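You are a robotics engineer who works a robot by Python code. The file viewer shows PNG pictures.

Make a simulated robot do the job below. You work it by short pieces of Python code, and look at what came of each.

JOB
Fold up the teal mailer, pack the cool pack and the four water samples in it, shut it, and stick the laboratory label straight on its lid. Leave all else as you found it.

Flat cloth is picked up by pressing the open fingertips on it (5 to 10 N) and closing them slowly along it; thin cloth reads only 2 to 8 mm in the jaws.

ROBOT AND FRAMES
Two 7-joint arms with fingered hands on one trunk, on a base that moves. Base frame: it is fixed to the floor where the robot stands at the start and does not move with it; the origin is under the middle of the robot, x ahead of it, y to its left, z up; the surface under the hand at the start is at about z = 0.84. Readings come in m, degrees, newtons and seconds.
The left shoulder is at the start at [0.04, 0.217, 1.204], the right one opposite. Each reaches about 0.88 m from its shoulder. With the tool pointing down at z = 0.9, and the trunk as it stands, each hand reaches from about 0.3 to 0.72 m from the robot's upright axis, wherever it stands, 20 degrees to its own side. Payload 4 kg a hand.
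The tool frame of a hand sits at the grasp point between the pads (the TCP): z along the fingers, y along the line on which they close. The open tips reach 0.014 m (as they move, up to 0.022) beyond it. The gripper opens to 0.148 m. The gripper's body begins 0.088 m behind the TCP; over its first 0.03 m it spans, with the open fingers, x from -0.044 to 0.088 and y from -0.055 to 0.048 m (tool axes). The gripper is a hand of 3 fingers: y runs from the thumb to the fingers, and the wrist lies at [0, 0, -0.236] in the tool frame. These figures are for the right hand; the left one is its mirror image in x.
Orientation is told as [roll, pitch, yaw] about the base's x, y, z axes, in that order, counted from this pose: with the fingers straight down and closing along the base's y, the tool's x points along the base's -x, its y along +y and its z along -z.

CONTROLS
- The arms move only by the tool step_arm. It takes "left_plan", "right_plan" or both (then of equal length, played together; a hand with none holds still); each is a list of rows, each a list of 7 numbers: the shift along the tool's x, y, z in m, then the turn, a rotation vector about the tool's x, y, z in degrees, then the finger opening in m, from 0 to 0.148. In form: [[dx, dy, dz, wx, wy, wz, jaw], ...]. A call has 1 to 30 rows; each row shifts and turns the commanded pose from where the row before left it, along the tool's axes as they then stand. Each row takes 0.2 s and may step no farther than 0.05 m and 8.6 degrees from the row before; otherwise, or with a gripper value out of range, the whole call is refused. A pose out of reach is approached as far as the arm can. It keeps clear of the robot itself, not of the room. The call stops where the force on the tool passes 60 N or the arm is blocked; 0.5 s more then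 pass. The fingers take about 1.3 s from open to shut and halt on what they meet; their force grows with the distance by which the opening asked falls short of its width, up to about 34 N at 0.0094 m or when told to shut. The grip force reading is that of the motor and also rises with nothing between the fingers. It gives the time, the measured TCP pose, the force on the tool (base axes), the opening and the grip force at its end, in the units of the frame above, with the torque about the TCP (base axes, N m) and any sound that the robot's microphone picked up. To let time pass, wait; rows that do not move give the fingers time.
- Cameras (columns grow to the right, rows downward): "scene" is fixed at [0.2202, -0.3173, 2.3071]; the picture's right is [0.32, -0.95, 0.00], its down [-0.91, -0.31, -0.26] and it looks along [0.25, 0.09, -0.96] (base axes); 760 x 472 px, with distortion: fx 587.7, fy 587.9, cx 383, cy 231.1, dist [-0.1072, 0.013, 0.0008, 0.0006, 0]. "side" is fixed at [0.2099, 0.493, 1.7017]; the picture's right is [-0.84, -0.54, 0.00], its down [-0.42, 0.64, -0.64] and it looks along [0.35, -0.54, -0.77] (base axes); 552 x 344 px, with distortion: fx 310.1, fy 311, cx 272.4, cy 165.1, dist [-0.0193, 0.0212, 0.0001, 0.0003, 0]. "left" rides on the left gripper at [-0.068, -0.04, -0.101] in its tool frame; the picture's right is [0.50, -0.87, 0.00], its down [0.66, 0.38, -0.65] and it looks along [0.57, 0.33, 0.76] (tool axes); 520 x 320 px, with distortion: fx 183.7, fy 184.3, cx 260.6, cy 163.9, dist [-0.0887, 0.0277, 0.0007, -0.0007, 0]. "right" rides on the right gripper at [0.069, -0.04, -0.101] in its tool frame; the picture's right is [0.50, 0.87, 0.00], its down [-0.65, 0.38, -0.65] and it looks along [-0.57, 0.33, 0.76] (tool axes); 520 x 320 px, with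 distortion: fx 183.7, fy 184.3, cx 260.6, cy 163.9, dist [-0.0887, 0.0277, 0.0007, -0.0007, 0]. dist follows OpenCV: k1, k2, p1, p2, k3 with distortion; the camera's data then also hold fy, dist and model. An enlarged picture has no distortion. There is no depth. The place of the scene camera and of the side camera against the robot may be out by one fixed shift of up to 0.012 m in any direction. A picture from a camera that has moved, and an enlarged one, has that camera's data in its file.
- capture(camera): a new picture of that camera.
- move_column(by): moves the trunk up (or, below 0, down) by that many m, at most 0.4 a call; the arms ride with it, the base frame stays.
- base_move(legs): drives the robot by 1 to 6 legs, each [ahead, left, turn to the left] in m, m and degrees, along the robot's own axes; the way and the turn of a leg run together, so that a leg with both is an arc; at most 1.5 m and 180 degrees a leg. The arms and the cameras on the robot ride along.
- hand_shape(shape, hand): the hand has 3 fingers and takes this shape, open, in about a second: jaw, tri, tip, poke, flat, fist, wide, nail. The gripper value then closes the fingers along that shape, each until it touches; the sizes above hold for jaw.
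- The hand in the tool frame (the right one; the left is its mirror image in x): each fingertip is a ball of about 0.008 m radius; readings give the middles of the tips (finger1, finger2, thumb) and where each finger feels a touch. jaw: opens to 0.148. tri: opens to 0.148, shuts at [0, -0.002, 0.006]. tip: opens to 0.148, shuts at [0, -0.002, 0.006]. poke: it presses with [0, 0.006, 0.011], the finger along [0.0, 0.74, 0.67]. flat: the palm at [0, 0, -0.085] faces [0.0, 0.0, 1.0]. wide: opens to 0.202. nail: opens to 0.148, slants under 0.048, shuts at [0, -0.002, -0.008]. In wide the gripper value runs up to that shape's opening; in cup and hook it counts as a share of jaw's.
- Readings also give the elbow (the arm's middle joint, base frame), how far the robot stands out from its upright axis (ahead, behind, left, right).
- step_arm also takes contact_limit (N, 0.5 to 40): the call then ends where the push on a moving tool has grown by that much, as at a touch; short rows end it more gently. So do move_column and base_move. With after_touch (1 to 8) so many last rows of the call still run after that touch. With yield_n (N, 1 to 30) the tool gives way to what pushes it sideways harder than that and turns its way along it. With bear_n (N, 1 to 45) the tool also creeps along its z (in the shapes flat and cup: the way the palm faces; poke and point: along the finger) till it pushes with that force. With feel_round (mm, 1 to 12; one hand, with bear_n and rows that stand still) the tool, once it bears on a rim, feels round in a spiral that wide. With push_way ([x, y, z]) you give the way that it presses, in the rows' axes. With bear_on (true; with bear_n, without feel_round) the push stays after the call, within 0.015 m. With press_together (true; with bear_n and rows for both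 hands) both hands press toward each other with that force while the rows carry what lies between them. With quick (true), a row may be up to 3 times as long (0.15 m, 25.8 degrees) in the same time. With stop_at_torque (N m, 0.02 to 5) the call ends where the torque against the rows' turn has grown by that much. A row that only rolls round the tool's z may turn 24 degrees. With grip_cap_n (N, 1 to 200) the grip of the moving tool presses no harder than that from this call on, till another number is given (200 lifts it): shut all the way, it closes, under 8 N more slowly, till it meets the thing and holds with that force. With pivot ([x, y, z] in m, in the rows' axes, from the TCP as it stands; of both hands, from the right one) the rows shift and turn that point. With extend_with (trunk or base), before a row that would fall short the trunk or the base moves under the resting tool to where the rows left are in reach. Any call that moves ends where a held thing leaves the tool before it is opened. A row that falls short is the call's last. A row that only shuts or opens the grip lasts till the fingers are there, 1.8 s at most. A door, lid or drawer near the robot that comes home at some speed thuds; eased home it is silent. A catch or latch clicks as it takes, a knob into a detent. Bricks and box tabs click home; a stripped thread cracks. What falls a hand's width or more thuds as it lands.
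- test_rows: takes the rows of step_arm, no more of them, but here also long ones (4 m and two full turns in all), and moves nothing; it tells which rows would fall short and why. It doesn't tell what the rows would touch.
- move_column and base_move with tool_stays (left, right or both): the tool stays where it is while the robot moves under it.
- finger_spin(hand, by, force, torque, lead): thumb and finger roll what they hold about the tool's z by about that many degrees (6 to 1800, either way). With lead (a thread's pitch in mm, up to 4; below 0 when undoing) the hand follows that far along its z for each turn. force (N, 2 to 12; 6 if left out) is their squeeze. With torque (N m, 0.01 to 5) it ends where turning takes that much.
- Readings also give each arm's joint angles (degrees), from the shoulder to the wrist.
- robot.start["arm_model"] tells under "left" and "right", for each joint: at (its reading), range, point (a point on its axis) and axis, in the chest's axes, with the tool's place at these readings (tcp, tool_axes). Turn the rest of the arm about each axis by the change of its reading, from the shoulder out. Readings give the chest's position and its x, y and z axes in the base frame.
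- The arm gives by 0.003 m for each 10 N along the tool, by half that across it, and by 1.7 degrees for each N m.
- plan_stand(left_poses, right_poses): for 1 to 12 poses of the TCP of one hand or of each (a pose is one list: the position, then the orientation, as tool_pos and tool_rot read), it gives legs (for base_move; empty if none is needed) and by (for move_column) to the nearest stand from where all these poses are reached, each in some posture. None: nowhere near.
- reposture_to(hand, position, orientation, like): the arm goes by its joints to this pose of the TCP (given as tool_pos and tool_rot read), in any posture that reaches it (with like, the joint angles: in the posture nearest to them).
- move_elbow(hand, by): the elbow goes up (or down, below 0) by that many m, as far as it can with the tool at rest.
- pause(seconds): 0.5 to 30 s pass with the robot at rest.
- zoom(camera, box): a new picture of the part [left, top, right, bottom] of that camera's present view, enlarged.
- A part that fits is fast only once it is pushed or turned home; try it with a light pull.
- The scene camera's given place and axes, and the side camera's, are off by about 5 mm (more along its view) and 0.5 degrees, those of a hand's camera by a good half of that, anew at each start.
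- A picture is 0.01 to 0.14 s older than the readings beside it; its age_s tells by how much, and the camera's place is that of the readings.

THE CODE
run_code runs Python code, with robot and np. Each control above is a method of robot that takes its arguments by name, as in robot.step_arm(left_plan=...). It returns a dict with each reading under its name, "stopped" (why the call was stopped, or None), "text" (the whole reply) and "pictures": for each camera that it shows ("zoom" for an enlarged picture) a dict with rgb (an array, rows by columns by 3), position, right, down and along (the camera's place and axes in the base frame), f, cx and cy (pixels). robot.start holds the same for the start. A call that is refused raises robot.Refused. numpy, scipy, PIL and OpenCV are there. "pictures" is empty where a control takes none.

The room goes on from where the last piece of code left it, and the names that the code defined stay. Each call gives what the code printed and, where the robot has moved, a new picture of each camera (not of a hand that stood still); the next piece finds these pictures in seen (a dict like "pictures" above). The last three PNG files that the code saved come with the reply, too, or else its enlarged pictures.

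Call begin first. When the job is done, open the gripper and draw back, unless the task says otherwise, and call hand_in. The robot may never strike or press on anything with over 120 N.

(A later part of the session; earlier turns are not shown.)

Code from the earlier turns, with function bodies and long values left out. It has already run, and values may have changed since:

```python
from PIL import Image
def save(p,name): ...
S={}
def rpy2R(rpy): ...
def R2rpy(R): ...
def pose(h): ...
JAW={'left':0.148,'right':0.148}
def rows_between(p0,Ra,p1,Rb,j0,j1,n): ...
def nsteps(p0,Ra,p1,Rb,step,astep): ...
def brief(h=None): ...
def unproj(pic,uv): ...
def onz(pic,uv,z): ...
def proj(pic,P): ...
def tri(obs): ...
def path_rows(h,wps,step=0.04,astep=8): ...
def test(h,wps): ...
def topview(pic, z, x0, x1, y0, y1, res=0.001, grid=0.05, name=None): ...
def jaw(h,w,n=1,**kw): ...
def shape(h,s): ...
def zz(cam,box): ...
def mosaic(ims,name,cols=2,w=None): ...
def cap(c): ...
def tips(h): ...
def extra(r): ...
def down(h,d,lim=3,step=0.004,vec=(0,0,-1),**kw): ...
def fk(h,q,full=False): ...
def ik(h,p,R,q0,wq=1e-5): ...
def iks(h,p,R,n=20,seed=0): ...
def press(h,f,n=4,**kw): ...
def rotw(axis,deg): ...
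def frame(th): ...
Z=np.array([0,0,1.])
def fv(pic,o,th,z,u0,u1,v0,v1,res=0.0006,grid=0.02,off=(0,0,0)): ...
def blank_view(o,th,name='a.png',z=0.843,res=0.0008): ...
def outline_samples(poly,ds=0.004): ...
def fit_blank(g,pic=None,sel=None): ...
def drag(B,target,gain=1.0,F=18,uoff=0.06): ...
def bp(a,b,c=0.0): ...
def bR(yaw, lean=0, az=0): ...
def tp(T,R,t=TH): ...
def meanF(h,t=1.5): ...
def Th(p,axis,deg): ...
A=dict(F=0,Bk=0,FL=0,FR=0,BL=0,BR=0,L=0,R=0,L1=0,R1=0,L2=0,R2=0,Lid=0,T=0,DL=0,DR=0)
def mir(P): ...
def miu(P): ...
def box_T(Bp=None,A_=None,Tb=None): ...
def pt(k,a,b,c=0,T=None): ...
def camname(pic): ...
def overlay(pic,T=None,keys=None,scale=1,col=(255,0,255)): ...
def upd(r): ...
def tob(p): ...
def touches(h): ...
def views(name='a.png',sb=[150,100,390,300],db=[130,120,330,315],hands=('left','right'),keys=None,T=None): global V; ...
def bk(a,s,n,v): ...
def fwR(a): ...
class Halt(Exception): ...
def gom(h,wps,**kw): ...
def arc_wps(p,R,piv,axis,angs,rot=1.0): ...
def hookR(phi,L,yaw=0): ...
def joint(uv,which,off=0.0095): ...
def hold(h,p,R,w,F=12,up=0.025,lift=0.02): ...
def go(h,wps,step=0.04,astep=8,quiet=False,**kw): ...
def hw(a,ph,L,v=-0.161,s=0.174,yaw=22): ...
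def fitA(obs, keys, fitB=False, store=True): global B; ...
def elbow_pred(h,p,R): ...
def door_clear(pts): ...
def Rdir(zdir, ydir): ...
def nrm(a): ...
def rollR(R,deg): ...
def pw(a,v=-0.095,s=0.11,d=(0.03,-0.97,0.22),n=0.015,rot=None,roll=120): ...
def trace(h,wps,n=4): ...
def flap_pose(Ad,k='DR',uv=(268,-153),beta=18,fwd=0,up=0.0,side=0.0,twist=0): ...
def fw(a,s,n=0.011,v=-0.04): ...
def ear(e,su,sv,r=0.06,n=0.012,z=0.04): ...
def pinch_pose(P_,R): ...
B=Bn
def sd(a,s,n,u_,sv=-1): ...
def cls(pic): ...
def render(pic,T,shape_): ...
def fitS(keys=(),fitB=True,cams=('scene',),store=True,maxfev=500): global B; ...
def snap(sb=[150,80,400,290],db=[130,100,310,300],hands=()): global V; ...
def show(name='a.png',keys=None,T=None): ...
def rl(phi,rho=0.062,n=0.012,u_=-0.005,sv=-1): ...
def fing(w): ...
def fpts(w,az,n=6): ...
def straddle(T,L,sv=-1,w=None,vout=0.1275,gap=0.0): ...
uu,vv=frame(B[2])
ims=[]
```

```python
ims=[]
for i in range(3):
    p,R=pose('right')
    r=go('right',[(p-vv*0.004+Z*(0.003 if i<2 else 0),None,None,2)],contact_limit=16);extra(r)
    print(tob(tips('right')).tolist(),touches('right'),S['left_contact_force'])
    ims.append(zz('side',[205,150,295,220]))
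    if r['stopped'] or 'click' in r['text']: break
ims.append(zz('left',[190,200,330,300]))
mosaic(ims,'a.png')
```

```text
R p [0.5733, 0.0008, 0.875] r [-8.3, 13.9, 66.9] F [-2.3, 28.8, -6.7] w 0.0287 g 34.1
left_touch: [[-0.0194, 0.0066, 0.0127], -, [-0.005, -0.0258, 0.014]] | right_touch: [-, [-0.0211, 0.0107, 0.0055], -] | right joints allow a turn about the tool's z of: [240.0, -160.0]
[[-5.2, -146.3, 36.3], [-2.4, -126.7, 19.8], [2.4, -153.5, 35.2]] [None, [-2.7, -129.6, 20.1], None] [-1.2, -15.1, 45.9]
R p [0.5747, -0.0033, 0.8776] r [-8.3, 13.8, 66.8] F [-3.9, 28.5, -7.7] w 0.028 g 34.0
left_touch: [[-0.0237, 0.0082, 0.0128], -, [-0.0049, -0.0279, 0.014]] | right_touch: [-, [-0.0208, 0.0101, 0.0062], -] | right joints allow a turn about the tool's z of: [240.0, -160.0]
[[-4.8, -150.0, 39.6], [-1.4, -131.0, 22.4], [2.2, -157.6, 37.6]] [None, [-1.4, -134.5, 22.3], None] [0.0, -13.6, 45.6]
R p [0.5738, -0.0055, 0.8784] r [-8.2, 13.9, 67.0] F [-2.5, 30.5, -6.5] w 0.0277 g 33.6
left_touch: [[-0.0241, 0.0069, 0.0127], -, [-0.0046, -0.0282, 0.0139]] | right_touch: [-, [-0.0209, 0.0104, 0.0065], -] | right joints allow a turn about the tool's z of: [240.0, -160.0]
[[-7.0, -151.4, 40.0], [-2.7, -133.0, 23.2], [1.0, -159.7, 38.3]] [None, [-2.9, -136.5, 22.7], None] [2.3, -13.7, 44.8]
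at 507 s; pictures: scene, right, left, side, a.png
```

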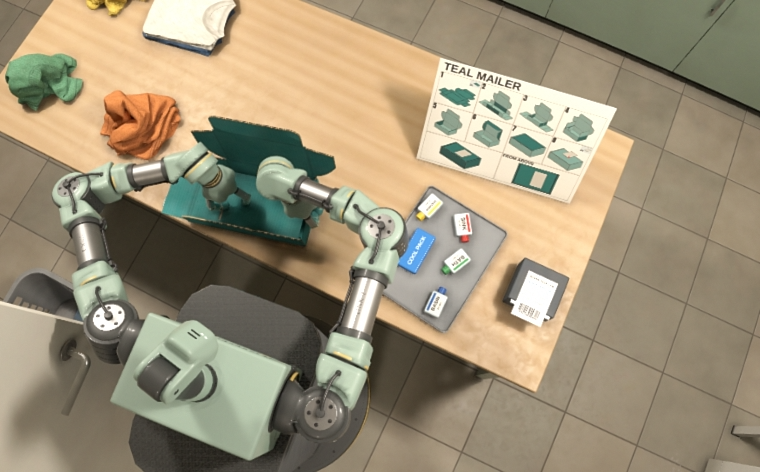

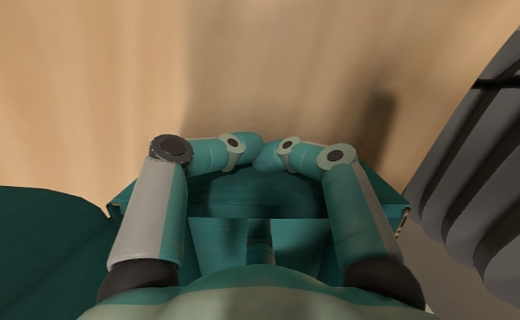

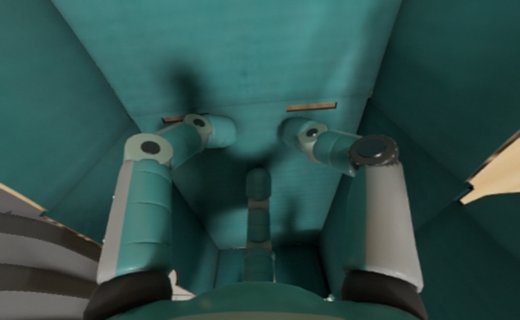

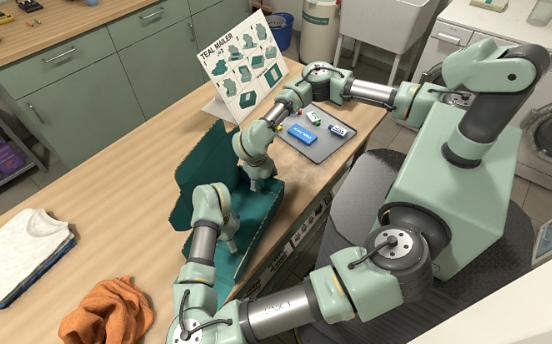

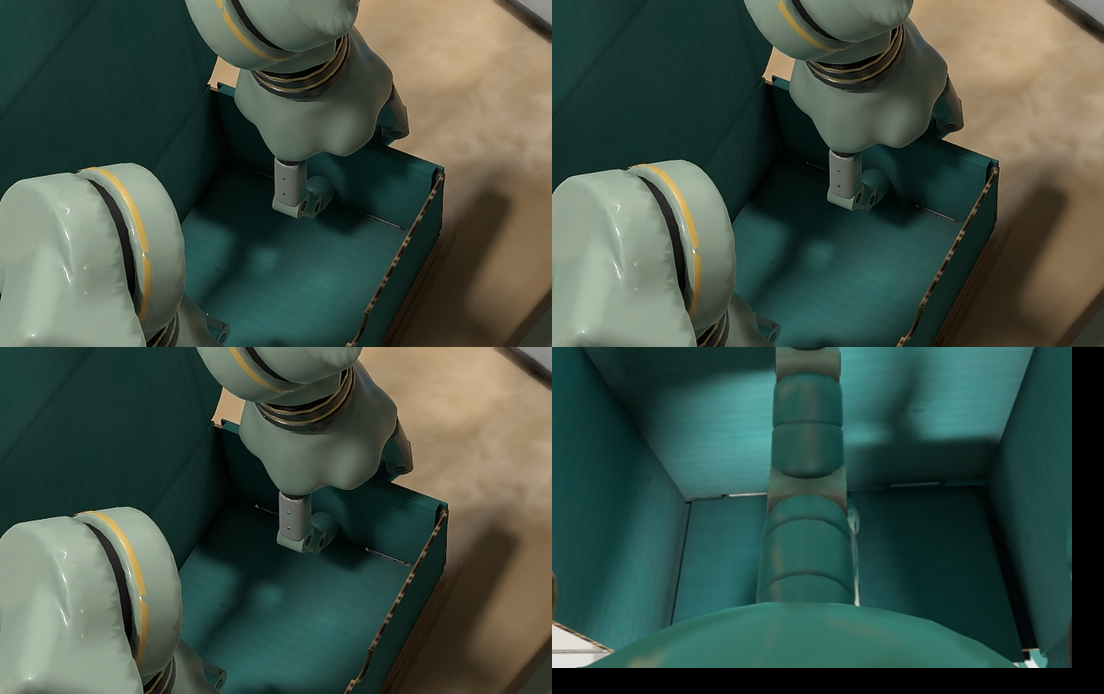

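```python
for i in range(5):
    p,R=pose('right')
    r=go('right',[(p+vv*0.003-Z*0.0012,None,None,2)],contact_limit=20);extra(r)
    print(tob(tips('right')).tolist(),touches('right'),S['left_contact_force'])
    if S['right_contact_force'][1]<5 or r['stopped']: break
snap(hands=('right','left'));B[:2]+=[0.003,-0.022];fitS(['Bk','F']);print(tob(tips('right')).tolist(),touches('right'))
mosaic([zz('side',[215,160,285,204]),zz('left',[205,220,315,288])],'a.png')
```

```text
R p [0.5743, -0.0076, 0.8771] r [-8.3, 13.9, 66.9] F [-2.7, 23.9, -5.2] w 0.0275 g 33.5
left_touch: [[-0.023, 0.0073, 0.0133], -, [-0.0045, -0.0269, 0.014]] | right_touch: [-, [-0.0203, 0.0104, 0.0051], -] | right joints allow a turn about the tool's z of: [240.0, -160.0]
[[-5.4, -154.4, 38.7], [-2.5, -135.2, 21.9], [2.0, -162.3, 37.3]] [None, [-3.0, -138.7, 22.9], None] [3.6, -11.5, 45.2]
R p [0.575, -0.0059, 0.8758] r [-8.4, 13.9, 66.9] F [-2.2, 21.7, -4.2] w 0.0275 g 34.0
left_touch: [[-0.023, 0.0073, 0.0128], -, [-0.0055, -0.0283, 0.0144]] | right_touch: [-, [-0.0205, 0.0102, 0.0053], -] | right joints allow a turn about the tool's z of: [240.0, -160.0]
[[-4.5, -152.8, 37.4], [-2.2, -134.3, 20.3], [2.9, -160.7, 36.0]] [None, [-1.8, -137.1, 21.3], None] [2.3, -10.5, 44.3]
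R p [0.5749, -0.0056, 0.8744] r [-8.6, 14.1, 66.9] F [-2.0, 15.9, -3.8] w 0.0278 g 34.2
left_touch: [[-0.0232, 0.0082, 0.0123], -, [-0.0048, -0.0282, 0.0135]] | right_touch: [-, [-0.0183, 0.0099, 0.0046], -] | right joints allow a turn about the tool's z of: [240.0, -160.0]
[[-5.0, -153.5, 35.1], [-1.5, -135.3, 20.2], [2.8, -160.4, 34.6]] [None, [-2.6, -138.7, 21.1], None] [2.9, -10.5, 45.7]
R p [0.5749, -0.0037, 0.8722] r [-8.7, 14.1, 66.9] F [-2.0, 11.5, -2.4] w 0.0278 g 34.4
left_touch: [[-0.0229, 0.0076, 0.0141], -, [-0.0054, -0.0282, 0.0146]] | right_touch: [[-0.0017, 0.0014, -0.0035], [-0.0171, 0.0088, 0.0048], -] | right joints allow a turn about the tool's z of: [240.0, -160.0]
[[-5.1, -152.7, 33.0], [-1.9, -133.7, 19.1], [3.1, -158.5, 32.4]] [[-3.3, -152.3, 31.9], [-2.0, -138.4, 19.1], None] [2.3, -9.3, 44.4]
R p [0.5756, -0.0039, 0.8725] r [-8.7, 14.2, 66.9] F [-3.0, 7.9, -1.6] w 0.0278 g 34.1
left_touch: [[-0.0218, 0.0079, 0.014], -, [-0.006, -0.028, 0.0142]] | right_touch: [[-0.0013, 0.0006, -0.0045], [-0.0157, 0.0085, 0.005], -] | right joints allow a turn about the tool's z of: [240.0, -160.0]
[[-4.5, -153.0, 33.3], [-1.5, -135.4, 19.3], [4.4, -159.1, 32.5]] [[-2.1, -153.0, 33.4], [-1.8, -140.0, 19.6], None] [2.0, -8.7, 43.4]
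B [0.5616 0.1299 6.9783] {'Bk': 89.1, 'F': 88.2}
[[-4.6, -131.8, 33.3], [-1.9, -114.2, 19.3], [4.3, -137.8, 32.5]] [[-2.3, -131.9, 33.4], [-2.1, -118.8, 19.6], None]
at 515 s; pictures: scene, right, side, a.png
```

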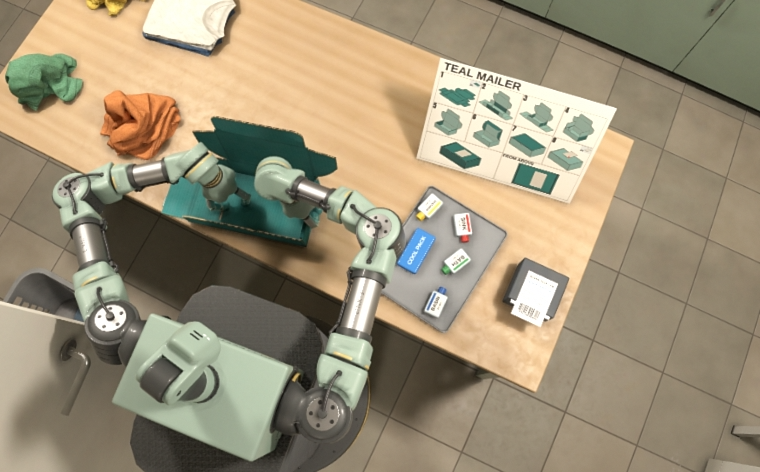

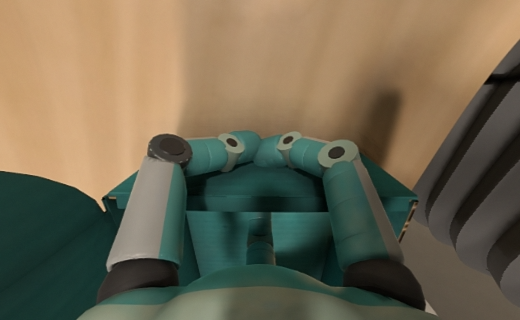

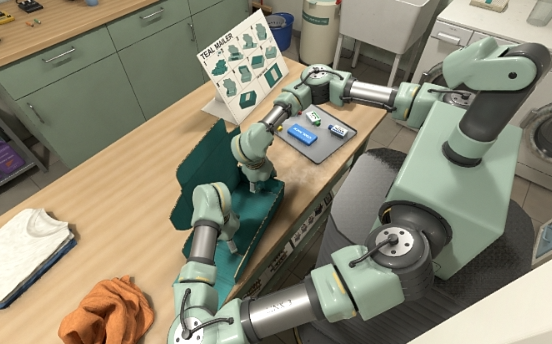

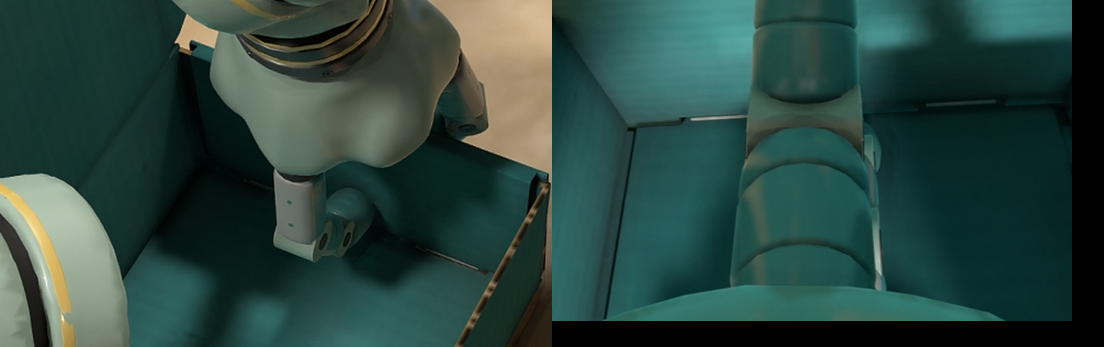

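```python
p,R=pose('right')
r=go('right',[(p+vv*0.012+Z*0.002,None,0.05,8)]);extra(r);print(tob(tips('right')).tolist(),touches('right'))
mosaic([zz('side',[215,160,285,204]),zz('left',[205,220,315,288])],'a.png')
```

```text
R p [0.5765, 0.0078, 0.8737] r [-9.3, 14.8, 66.5] F [0.2, 0.3, 0.3] w 0.0506 g 0.0
left_touch: [[-0.0228, 0.008, 0.0132], -, [-0.0049, -0.0272, 0.0146]] | right joints allow a turn about the tool's z of: [240.0, -160.0]
[[-29.3, -141.2, 29.6], [0.4, -92.7, 14.4], [28.5, -140.5, 30.1]] []
at 520 s; pictures: scene, right, side, a.png
```

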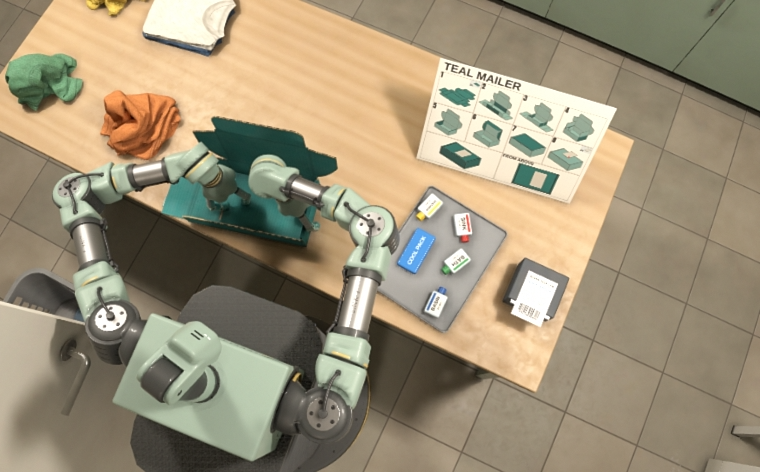

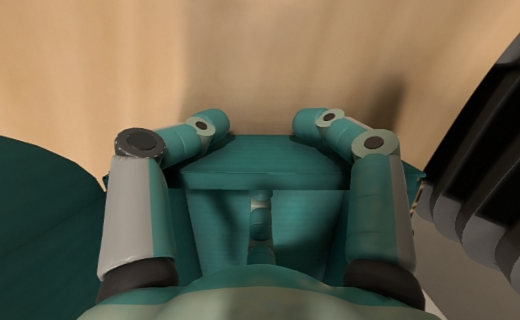

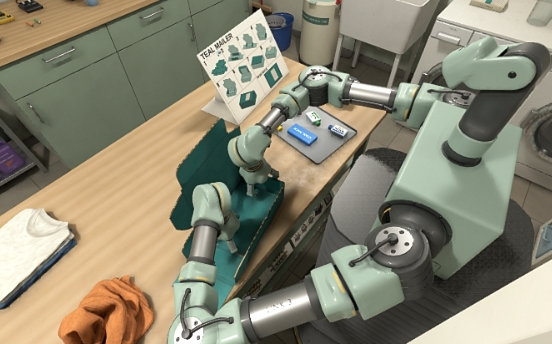

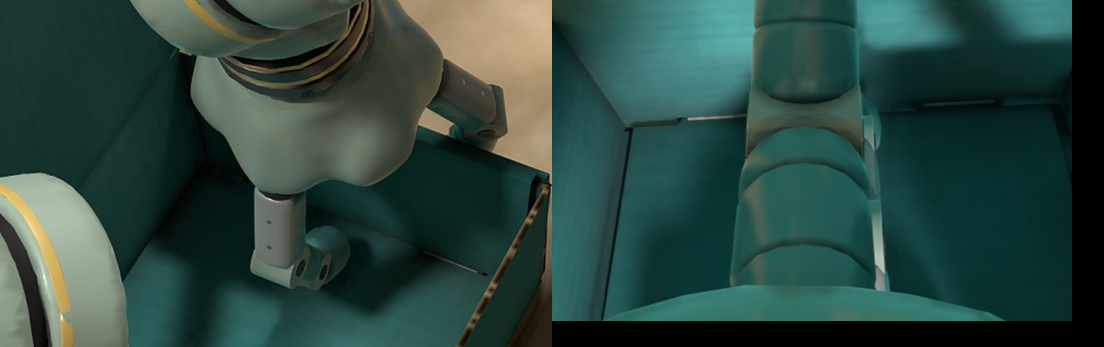

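```python
p,R=pose('right')
gom('right',[(p+Z*0.04,bR(60,5,90),0.06),(bp(0,-0.125,0.12),bR(60),0.06),(bp(-0.02,-0.26,0.16),bR(60),0.06)],step=0.02)
A.update(R=90,R1=90,R2=90,FR=90,BR=90)
snap(hands=('right','left'));fitS(['Bk','F']);show('b.png')
a=zz('side',[232,165,282,196]);b=zz('scene',[280,180,340,250])
mosaic([a,zz('left',[205,220,315,288]),b,overlay(a,keys=['R2','base'])],'a.png')
```

```text
R p [0.5721, -0.132, 1.0025] r [0.0, -0.2, 66.8] F [0.2, -0.8, -0.3] w 0.0592 g 0.0
B [0.5615 0.1308 6.7822] {'Bk': 89.0, 'F': 94.6}
at 524 s; pictures: scene, right, side, b.png, a.png
```

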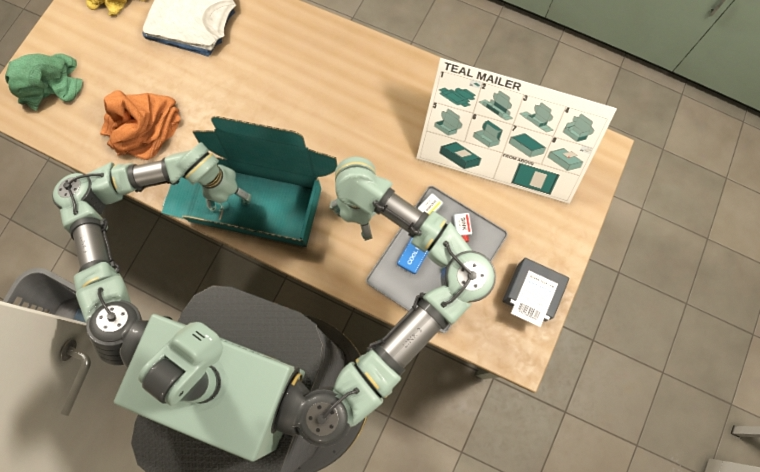

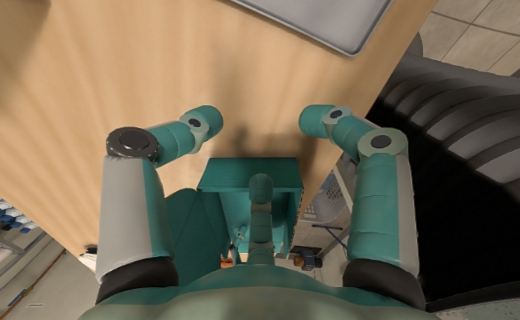

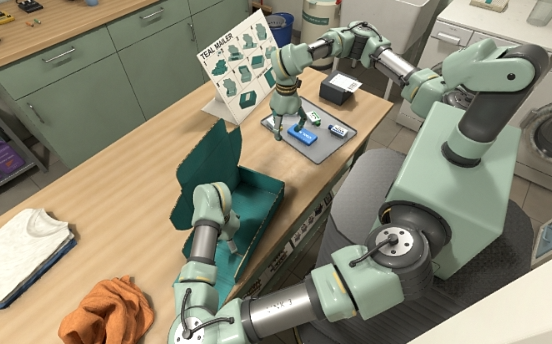

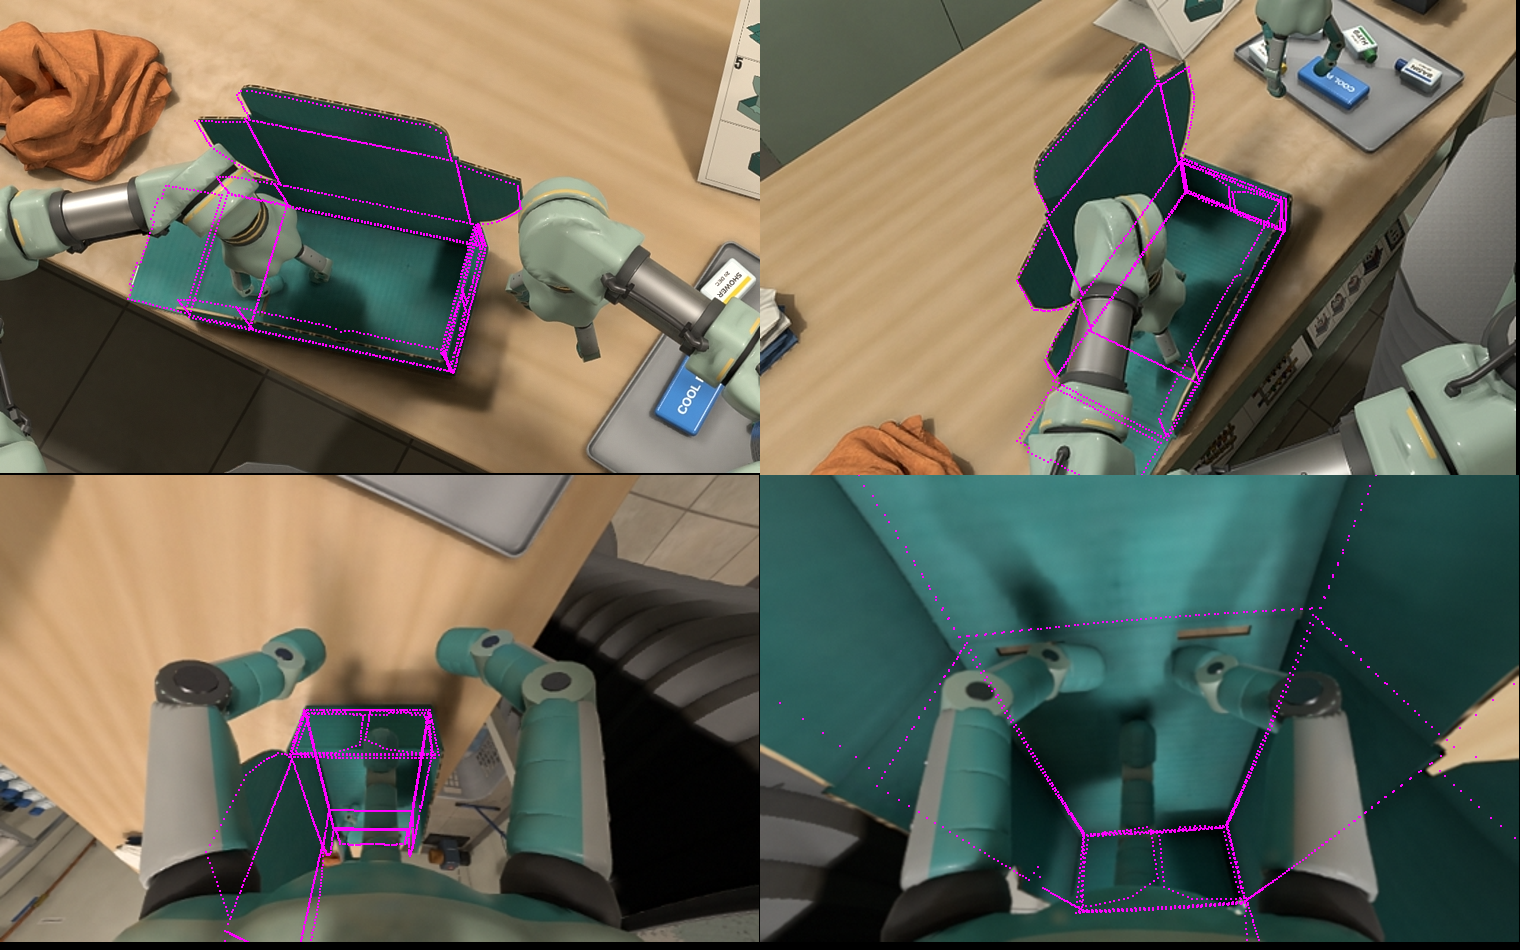

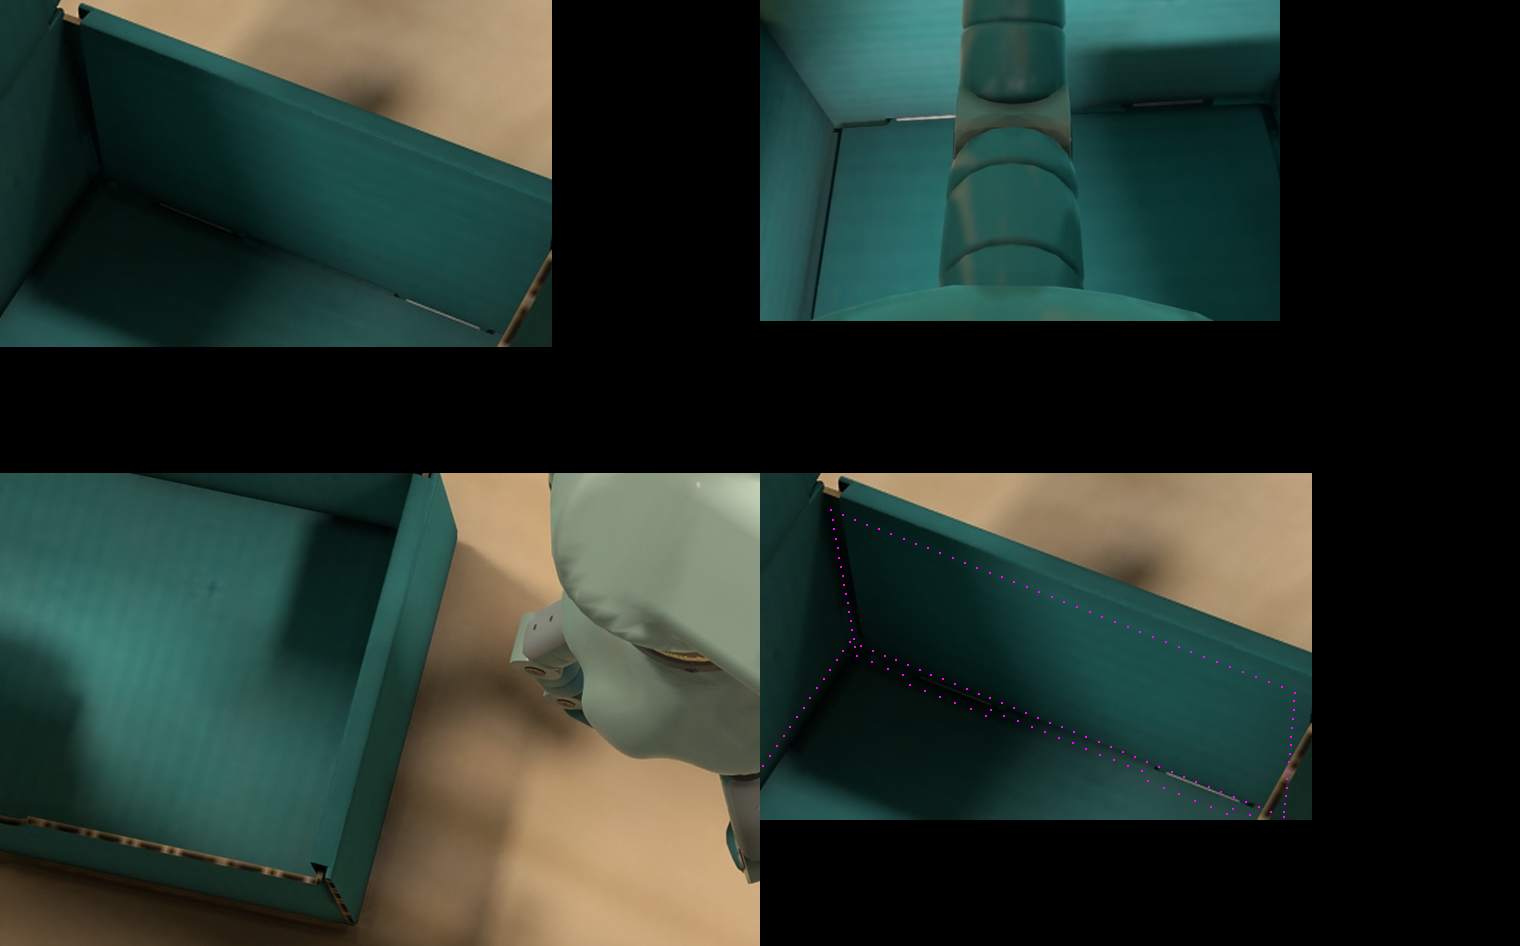

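```python
print([k for k in S if not k.startswith(('left_','right_'))])
A['F']=87
p,R=pose('left')
gom('left',[(p+Z*0.03,bR(120),0.04),(bp(0,-0.05,0.035),bR(120))],step=0.02)
c=cap('left')
ims=[]
for u_ in(-42,42):
    x,y=proj(c,bp(u_/1000,-0.116,0.003))[0];ims.append(zz('left',[int(x-44),int(y-27),int(x+44),int(y+27)]))
def bright(p,g=2.0):
    return Image.fromarray(np.clip(np.asarray(p['rgb']).astype(float)*g,0,255).astype(np.uint8))
mosaic([bright(i) for i in ims],'a.png',w=760)
```

```text
['stopped', 'clock', 'trunk travel left (down, up)', 'robot x, y, heading', 'stands out', 'chest position', 'chest axes', 'arm_model', "left joints allow a turn about the tool's z of", 'the left upper arm leant on something, up to 25 N', 'stops so far', 'stopped in row 8 (left hand)', 'the left upper arm leant on something, up to 5 N', "right joints allow a turn about the tool's z of", 'stopped in row 10 (left hand)', 'stopped in row 15 (right hand)', 'stopped in row 8 (right hand)', 'stopped in row 5 (right hand)', 'stopped in row 18 (left hand)', 'stopped in row 3 (left hand)', 'stopped in row 11 (left hand)', 'stopped in row 4 (left hand)', 'stopped in row 7 (left hand)', 'right hand out of reach, approached as far as the arm can', 'cut short', 'stopped in row 12 (right hand)', 'stopped in row 12 (left hand)', 'stopped in row 3 (right hand)']
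L p [0.5634, 0.0842, 0.8589] r [1.5, -0.3, 127.4] F [0.1, 0.0, 0.3] w 0.0405 g 0.0
at 527 s; pictures: scene, left, side, a.png
```

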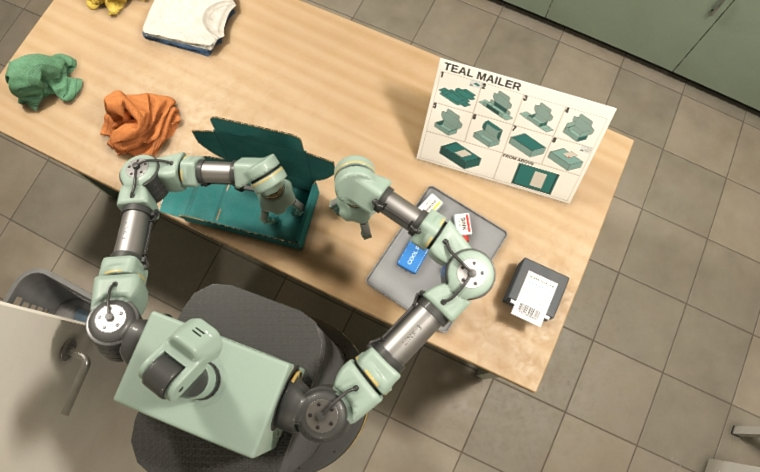

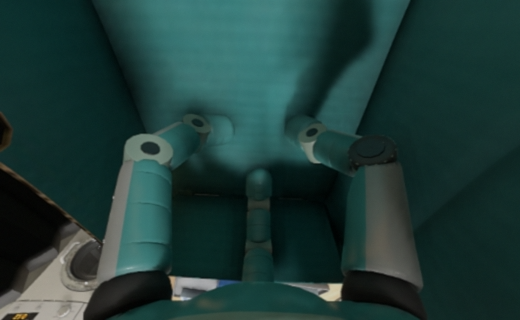

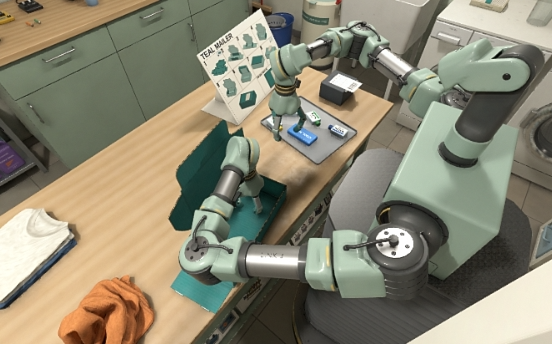

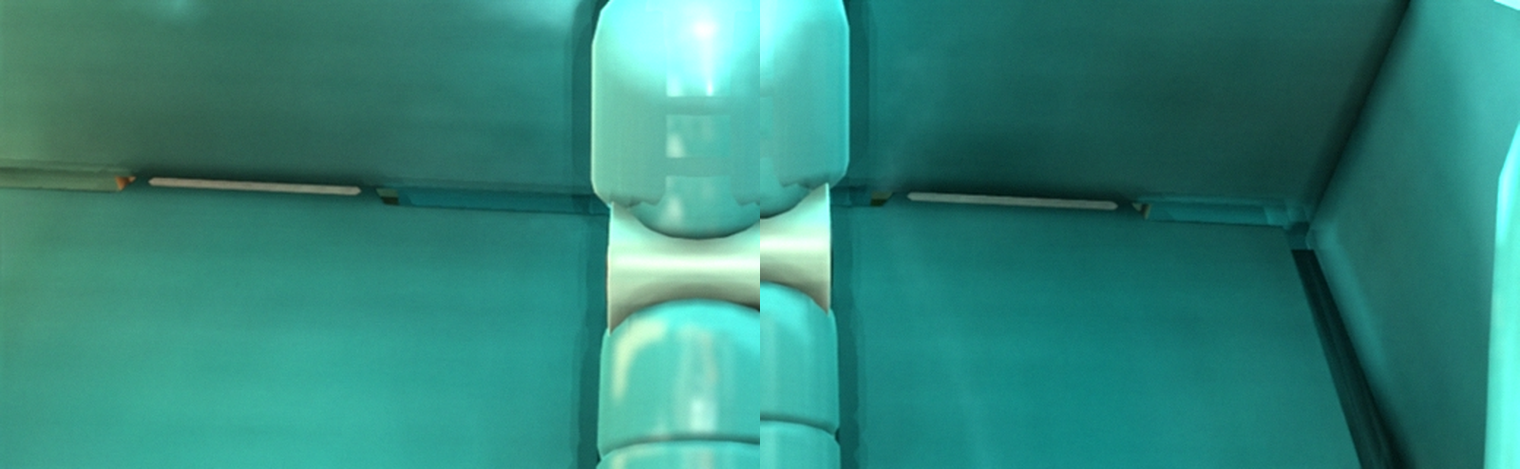

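```python
p,R=pose('left')
gom('left',[(p+Z*0.03,)])
gom('left',[(bp(0,0.06,0.05),)],step=0.03)
snap();fitS(['Bk'])
hold('left',bp(0.0,0.03),bR(120,6,90),0.04,F=15,lift=0)
jaw('right',0.0,1)
gom('right',[(bp(0,-0.122,0.13),bR(0,8,-90)),(bp(0,-0.1225,0.098),)])
r=down('right',0.02,step=0.002);print(touches('right'),tob(tips('right')).tolist())
c=cap('left');x,y=proj(c,bp(-0.042,-0.116,0.003))[0];bx=[int(x-44),int(y-27),int(x+44),int(y+27)]
a=zz('left',bx)
r=press('right',20,n=8);print(r['text'])
b=zz('left',bx);mosaic([bright(a),bright(b)],'a.png',w=760)
```

```text
L p [0.5624, 0.0849, 0.8896] r [1.6, -0.2, 127.4] F [0.3, 0.6, 0.4] w 0.0405 g 0.1
L p [0.5548, 0.1926, 0.8929] r [1.7, -0.1, 127.2] F [-0.2, 0.1, -0.6] w 0.0405 g 0.0
B [0.5546 0.1358 4.892 ] {'Bk': 88.7}
touch []
L p [0.5525, 0.1659, 0.8585] r [2.5, 4.9, 125.0] F [-0.9, 2.0, 15.6] w 0.0415 g 0.0
left_touch: [[-0.025, 0.0084, 0.0143], -, [-0.0052, -0.0303, 0.014]] | left joints allow a turn about the tool's z of: [260.0, -120.0]
R p [0.5662, 0.015, 0.9421] r [7.9, -0.2, 4.6] F [-0.4, 0.7, -1.3] w 0.0 g 33.5
STOPPED: stopped in row 7 (right hand): the force on the tool changed by as much as was asked; the commanded pose now lies on the row's line, as far along as the tool got
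R p [0.5664, 0.0127, 0.9329] r [7.9, 0.0, 4.6] F [-0.6, -0.7, 1.3] w 0.0 g 33.3
!! heard: click, click
left_touch: [[-0.0256, 0.0087, 0.0156], -, [-0.0051, -0.0319, 0.0153]] | right joints allow a turn about the tool's z of: [200.0, -220.0] | heard: click, click | stopped in row 7 (right hand): the force on the tool changed by as much as was asked; the commanded pose now lies on the row's line, as far along as the tool got
[] [[-2.9, -118.8, 84.3], [6.4, -119.2, 85.0], [1.5, -127.6, 85.0]]
R p [0.5649, 0.0139, 0.9315] r [8.0, 0.0, 4.6] F [-3.5, -2.1, 19.4] w 0.0 g 34.6
left_touch: [[-0.0268, 0.0087, 0.0152], -, [-0.0047, -0.0313, 0.0141]] | right joints allow a turn about the tool's z of: [200.0, -220.0]
clock: 544.0
left_tool_pos: [0.5543, 0.1647, 0.8594]
left_tool_rot: [2.7, 4.7, 124.9]
left_contact_force: [0.8, 0.2, 13.3]
left_mean force: [1.07, 1.74, 14.22]
left_still pressing with: 15
left_moment: [0.21, 0.13, -0.02]
left_gripper_width: 0.0425
left_gripper_force: 0.0
left_shape: jaw
left_fingertips: [[-0.0237, 0.0147, 0.0057], [0.0241, 0.0148, 0.0047], [0.0001, -0.0292, 0.0062]]
left_touch: [[-0.0268, 0.0087, 0.0152], -, [-0.0047, -0.0313, 0.0141]]
left_joint angles: [65.0, 42.4, -73.6, 112.4, -141.4, 110.5, 65.7]
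left_elbow: [0.4145, 0.4309, 1.073]
right_tool_pos: [0.5649, 0.0139, 0.9315]
right_tool_rot: [8.0, 0.0, 4.6]
right_contact_force: [-3.5, -2.1, 19.4]
right_mean force: [-1.92, -2.05, 16.44]
right_moment: [-0.02, 0.11, -0.01]
right_gripper_width: 0.0
right_gripper_force: 34.6
right_shape: jaw
right_fingertips: [[0.0039, 0.0022, 0.0058], [-0.0051, 0.0037, 0.0055], [-0.0002, -0.0047, 0.0043]]
right_joint angles: [90.9, 14.5, -95.7, 98.4, 118.5, -91.2, 16.0]
right_elbow: [0.5101, -0.2888, 1.1909]
right joints allow a turn about the tool's z of: [200.0, -220.0]
trunk travel left (down, up): [-0.36, 0.145]
robot x, y, heading: [0.1039, -0.0095, -0.3]
stands out: [0.52, 0.276, 0.513, 0.336]
chest position: [0.1077, -0.0097, 1.1895]
chest axes: [[1.0, -0.0023, -0.0014], [0.0023, 1.0, -0.0002], [0.0014, 0.0002, 1.0]]
stops so far: 1
at 544 s; pictures: scene, right, left, side, a.png
```

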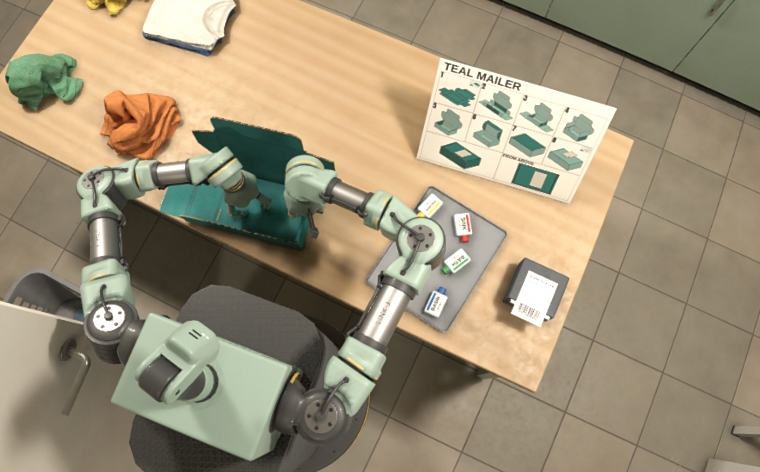

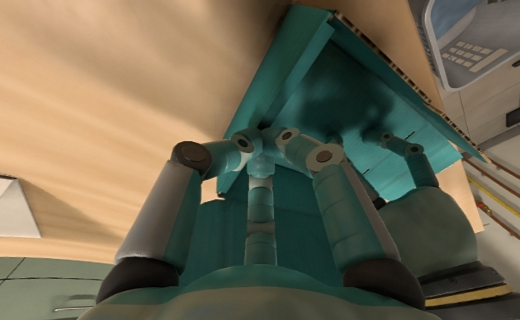

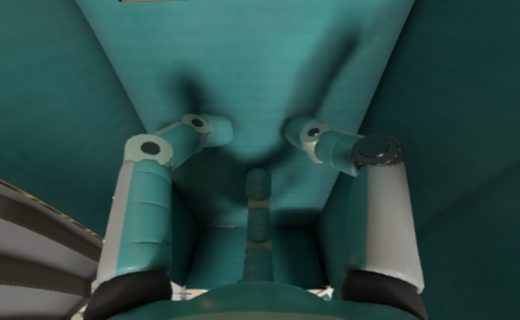

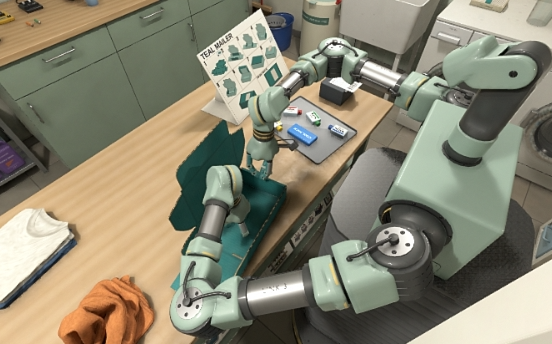

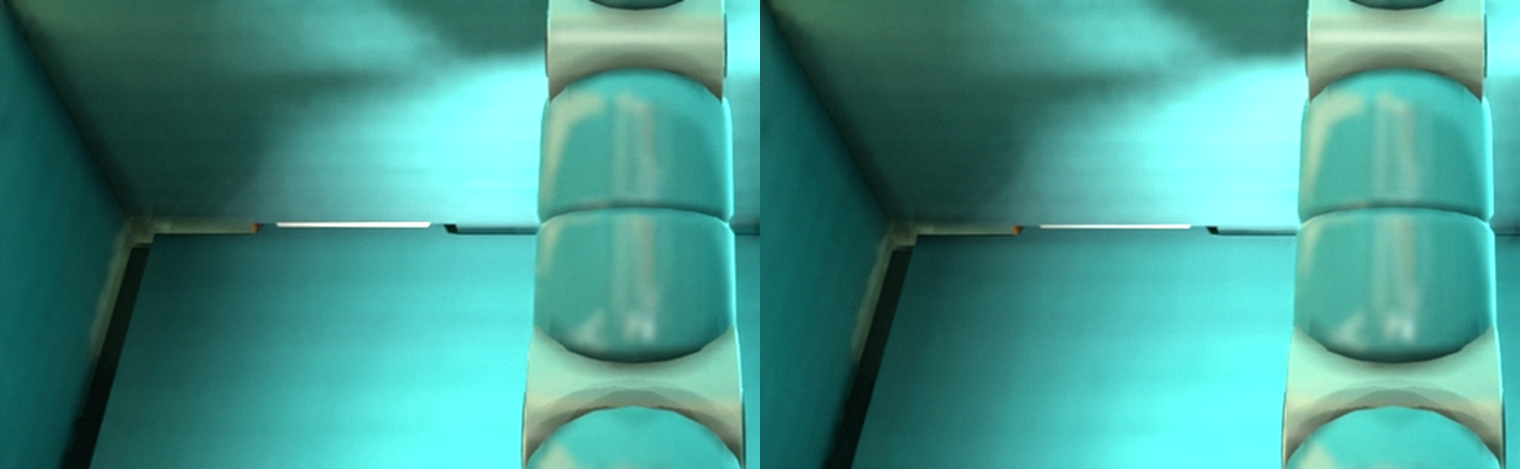

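```python
def unpress(h,d=0.03):
    # leave a press: the commanded pose lies deeper than the measured one, so lift by relative rows first
    p,R=pose(h);v_=R.T@(Z*d/2)
    r=upd(robot.step_arm(**{h+'_plan':[[*map(float,v_),0,0,0,JAW[h]]]*2}))
    if r['stopped']: print('STOPPED',r['stopped'])
    return r
unpress('right',0.04)
gom('right',[(bp(0.01,-0.127,0.115),bR(60),0.055)]);jaw('right',0.055,2)
gom('right',[(bp(0.01,-0.127,0.052),)],step=0.012,contact_limit=3)
gom('right',[(None,None,0.03,4)]);jaw('right',0.0,1,grip_cap_n=20);brief('right');print(touches('right'))
unpress('left',0.04)
gom('left',[(bp(-0.01,0.05,0.12),),([0.52,0.24,1.0],bR(120))])
p,R=pose('right')
Bt=np.array([0.58,-0.008,-8.0])
def moveB(p,R,B0,B1,n):
    out=[]
    for t in np.linspace(0,1,n+1)[1:]:
        Bi=B0+(B1-B0)*t;Rz=rotw(Z,Bi[2]-B0[2])
        out.append((np.r_[Bi[:2],0]+Rz@(p-np.r_[B0[:2],0]),Rz@R))
    return out
r=gom('right',moveB(p,R,B,Bt,6),step=0.012)
B=Bt.copy();snap([190,90,430,300],[140,100,320,290]);fitS(['Bk']);show()
```

```text
R p [0.5755, 0.0104, 0.9599] r [-0.1, -0.1, 65.1] F [0.1, 0.5, 1.3] w 0.0556 g 0.1
R p [0.576, 0.0085, 0.8934] r [0.0, -0.1, 65.1] F [-0.4, -0.6, -0.3] w 0.0557 g 0.0
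R p [0.576, 0.0086, 0.8935] r [0.0, -0.1, 65.1] F [0.3, 0.4, 0.2] w 0.0301 g 0.1
R p [0.5757, 0.008, 0.8934] r [0.0, 0.0, 65.1] F [-1.1, -0.8, 0.3] w 0.0095 g 17.1
[[3.0, -128.3, 43.4], [10.5, -118.7, 44.4], None]
L p [0.521, 0.2403, 1.0004] r [-0.1, 0.2, 124.9] F [-0.2, -0.2, -0.2] w 0.0409 g 0.1
R p [0.5743, -0.135, 0.8942] r [0.1, -0.1, 52.4] F [-0.6, 0.8, -0.5] w 0.0109 g 14.7
B [ 5.7560e-01 -6.0000e-03 -6.1909e+00] {'Bk': 88.8}
at 561 s; pictures: scene, right, left, side, a.png
```

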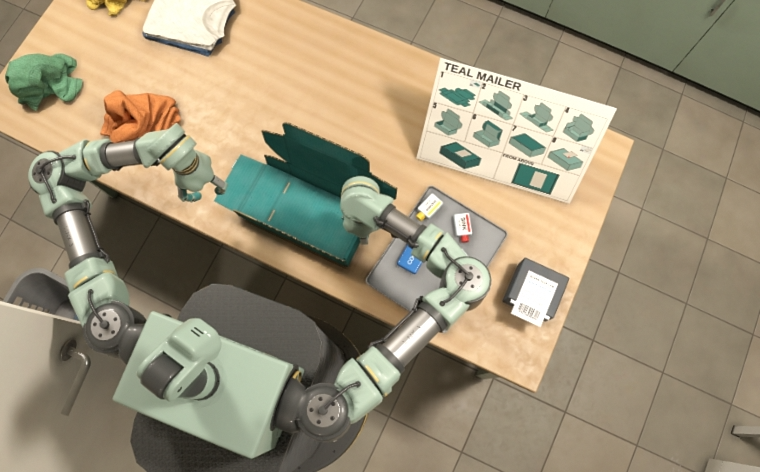

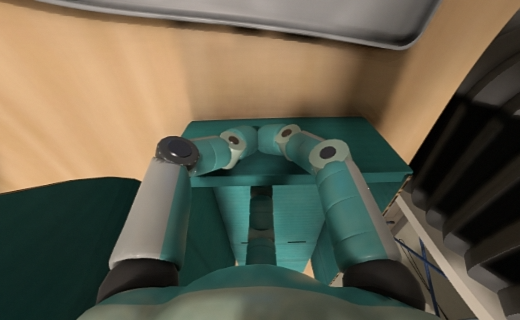

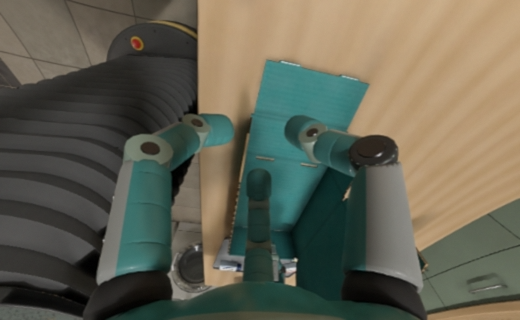

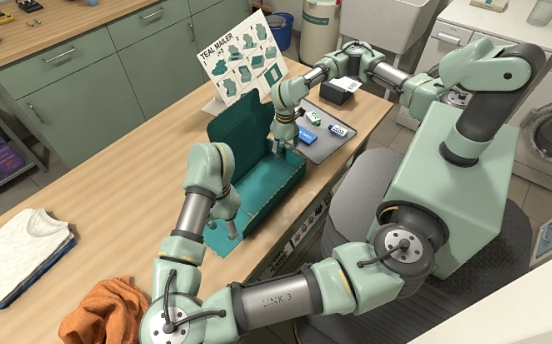

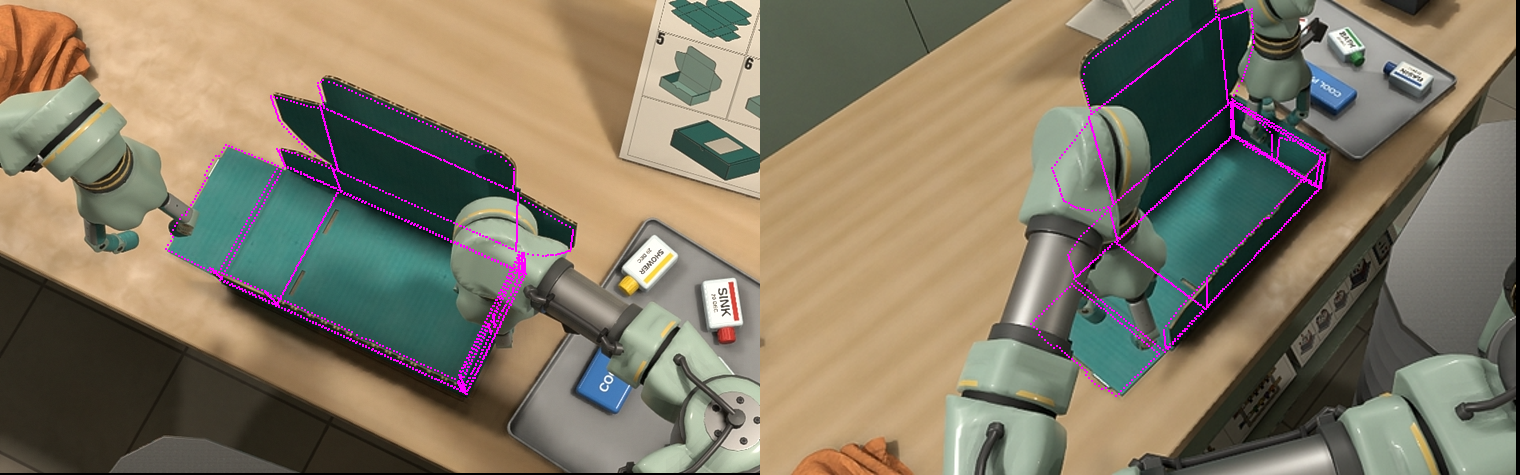

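```python
gom('right',[(None,None,0.05,5)])
p,R=pose('right');gom('right',[(p+Z*0.06,)])
snap([190,90,430,300],[140,100,320,290]);fitS(['Bk'])
gom('right',[(bp(0,-0.03,0.11),bR(60,5,-90),0.055)])
hold('right',bp(0.0,-0.03),bR(60,5,-90),0.055,F=25,lift=0)
jaw('left',0.148,2)
FL2=np.array([0.071,0.041,0.006])
RsL=bR(120,5,-90)
w=[tp(bp(-0.112,0.18,0.11),RsL,FL2),tp(bp(-0.105,0.183,0.03),RsL,FL2)]
prof=[(0,0.063),(15,0.062),(30,0.06),(45,0.058),(60,0.056),(75,0.055),(90,0.055),(105,0.06),(126,0.066)]
w2=[tp(ear(e,-1,1,r=r_,z=0.03),RsL,FL2) for e,r_ in prof]
test('left',w+w2)
print([round(door_clear(elbow_pred('left',*x)[0]),3) for x in w+w2[::4]])
snap([190,90,430,300],[140,100,320,290]);fitS(['Bk'])
```

```text
R p [0.5744, -0.1349, 0.894] r [0.1, 0.0, 52.4] F [0.0, 0.2, -0.5] w 0.0507 g 0.1
R p [0.5728, -0.1354, 0.9558] r [0.0, -0.1, 52.4] F [0.5, -0.1, -0.6] w 0.0507 g 0.2
B [ 0.5746 -0.0069 -6.5323] {'Bk': 88.7}
R p [0.573, -0.0356, 0.9507] r [2.3, -4.4, 53.0] F [-0.3, 0.9, -0.1] w 0.0556 g 0.0
touch [[-29.0, -51.3, 0.3], None, None]
R p [0.5739, -0.0403, 0.8566] r [1.3, -4.0, 53.5] F [2.2, -6.5, 19.1] w 0.0512 g 3.7
right_touch: [[0.0227, 0.0083, 0.0118], -, [0.0052, -0.0322, 0.0121]] | right joints allow a turn about the tool's z of: [230.0, -150.0]
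every row is in reach
left fingertips at the last pose, as now bent (base frame): [[0.511, 0.216, 0.884], [0.567, 0.086, 0.874], [0.652, 0.2, 0.884]]
[np.float64(0.117), np.float64(0.116), np.float64(0.119), np.float64(0.136), np.float64(0.153)]
B [ 5.7470e-01 -6.3000e-03 -6.4486e+00] {'Bk': 88.7}
at 573 s; pictures: scene, right, left, side, 593_zoom.png, 601_zoom.png, 602_zoom.png
```

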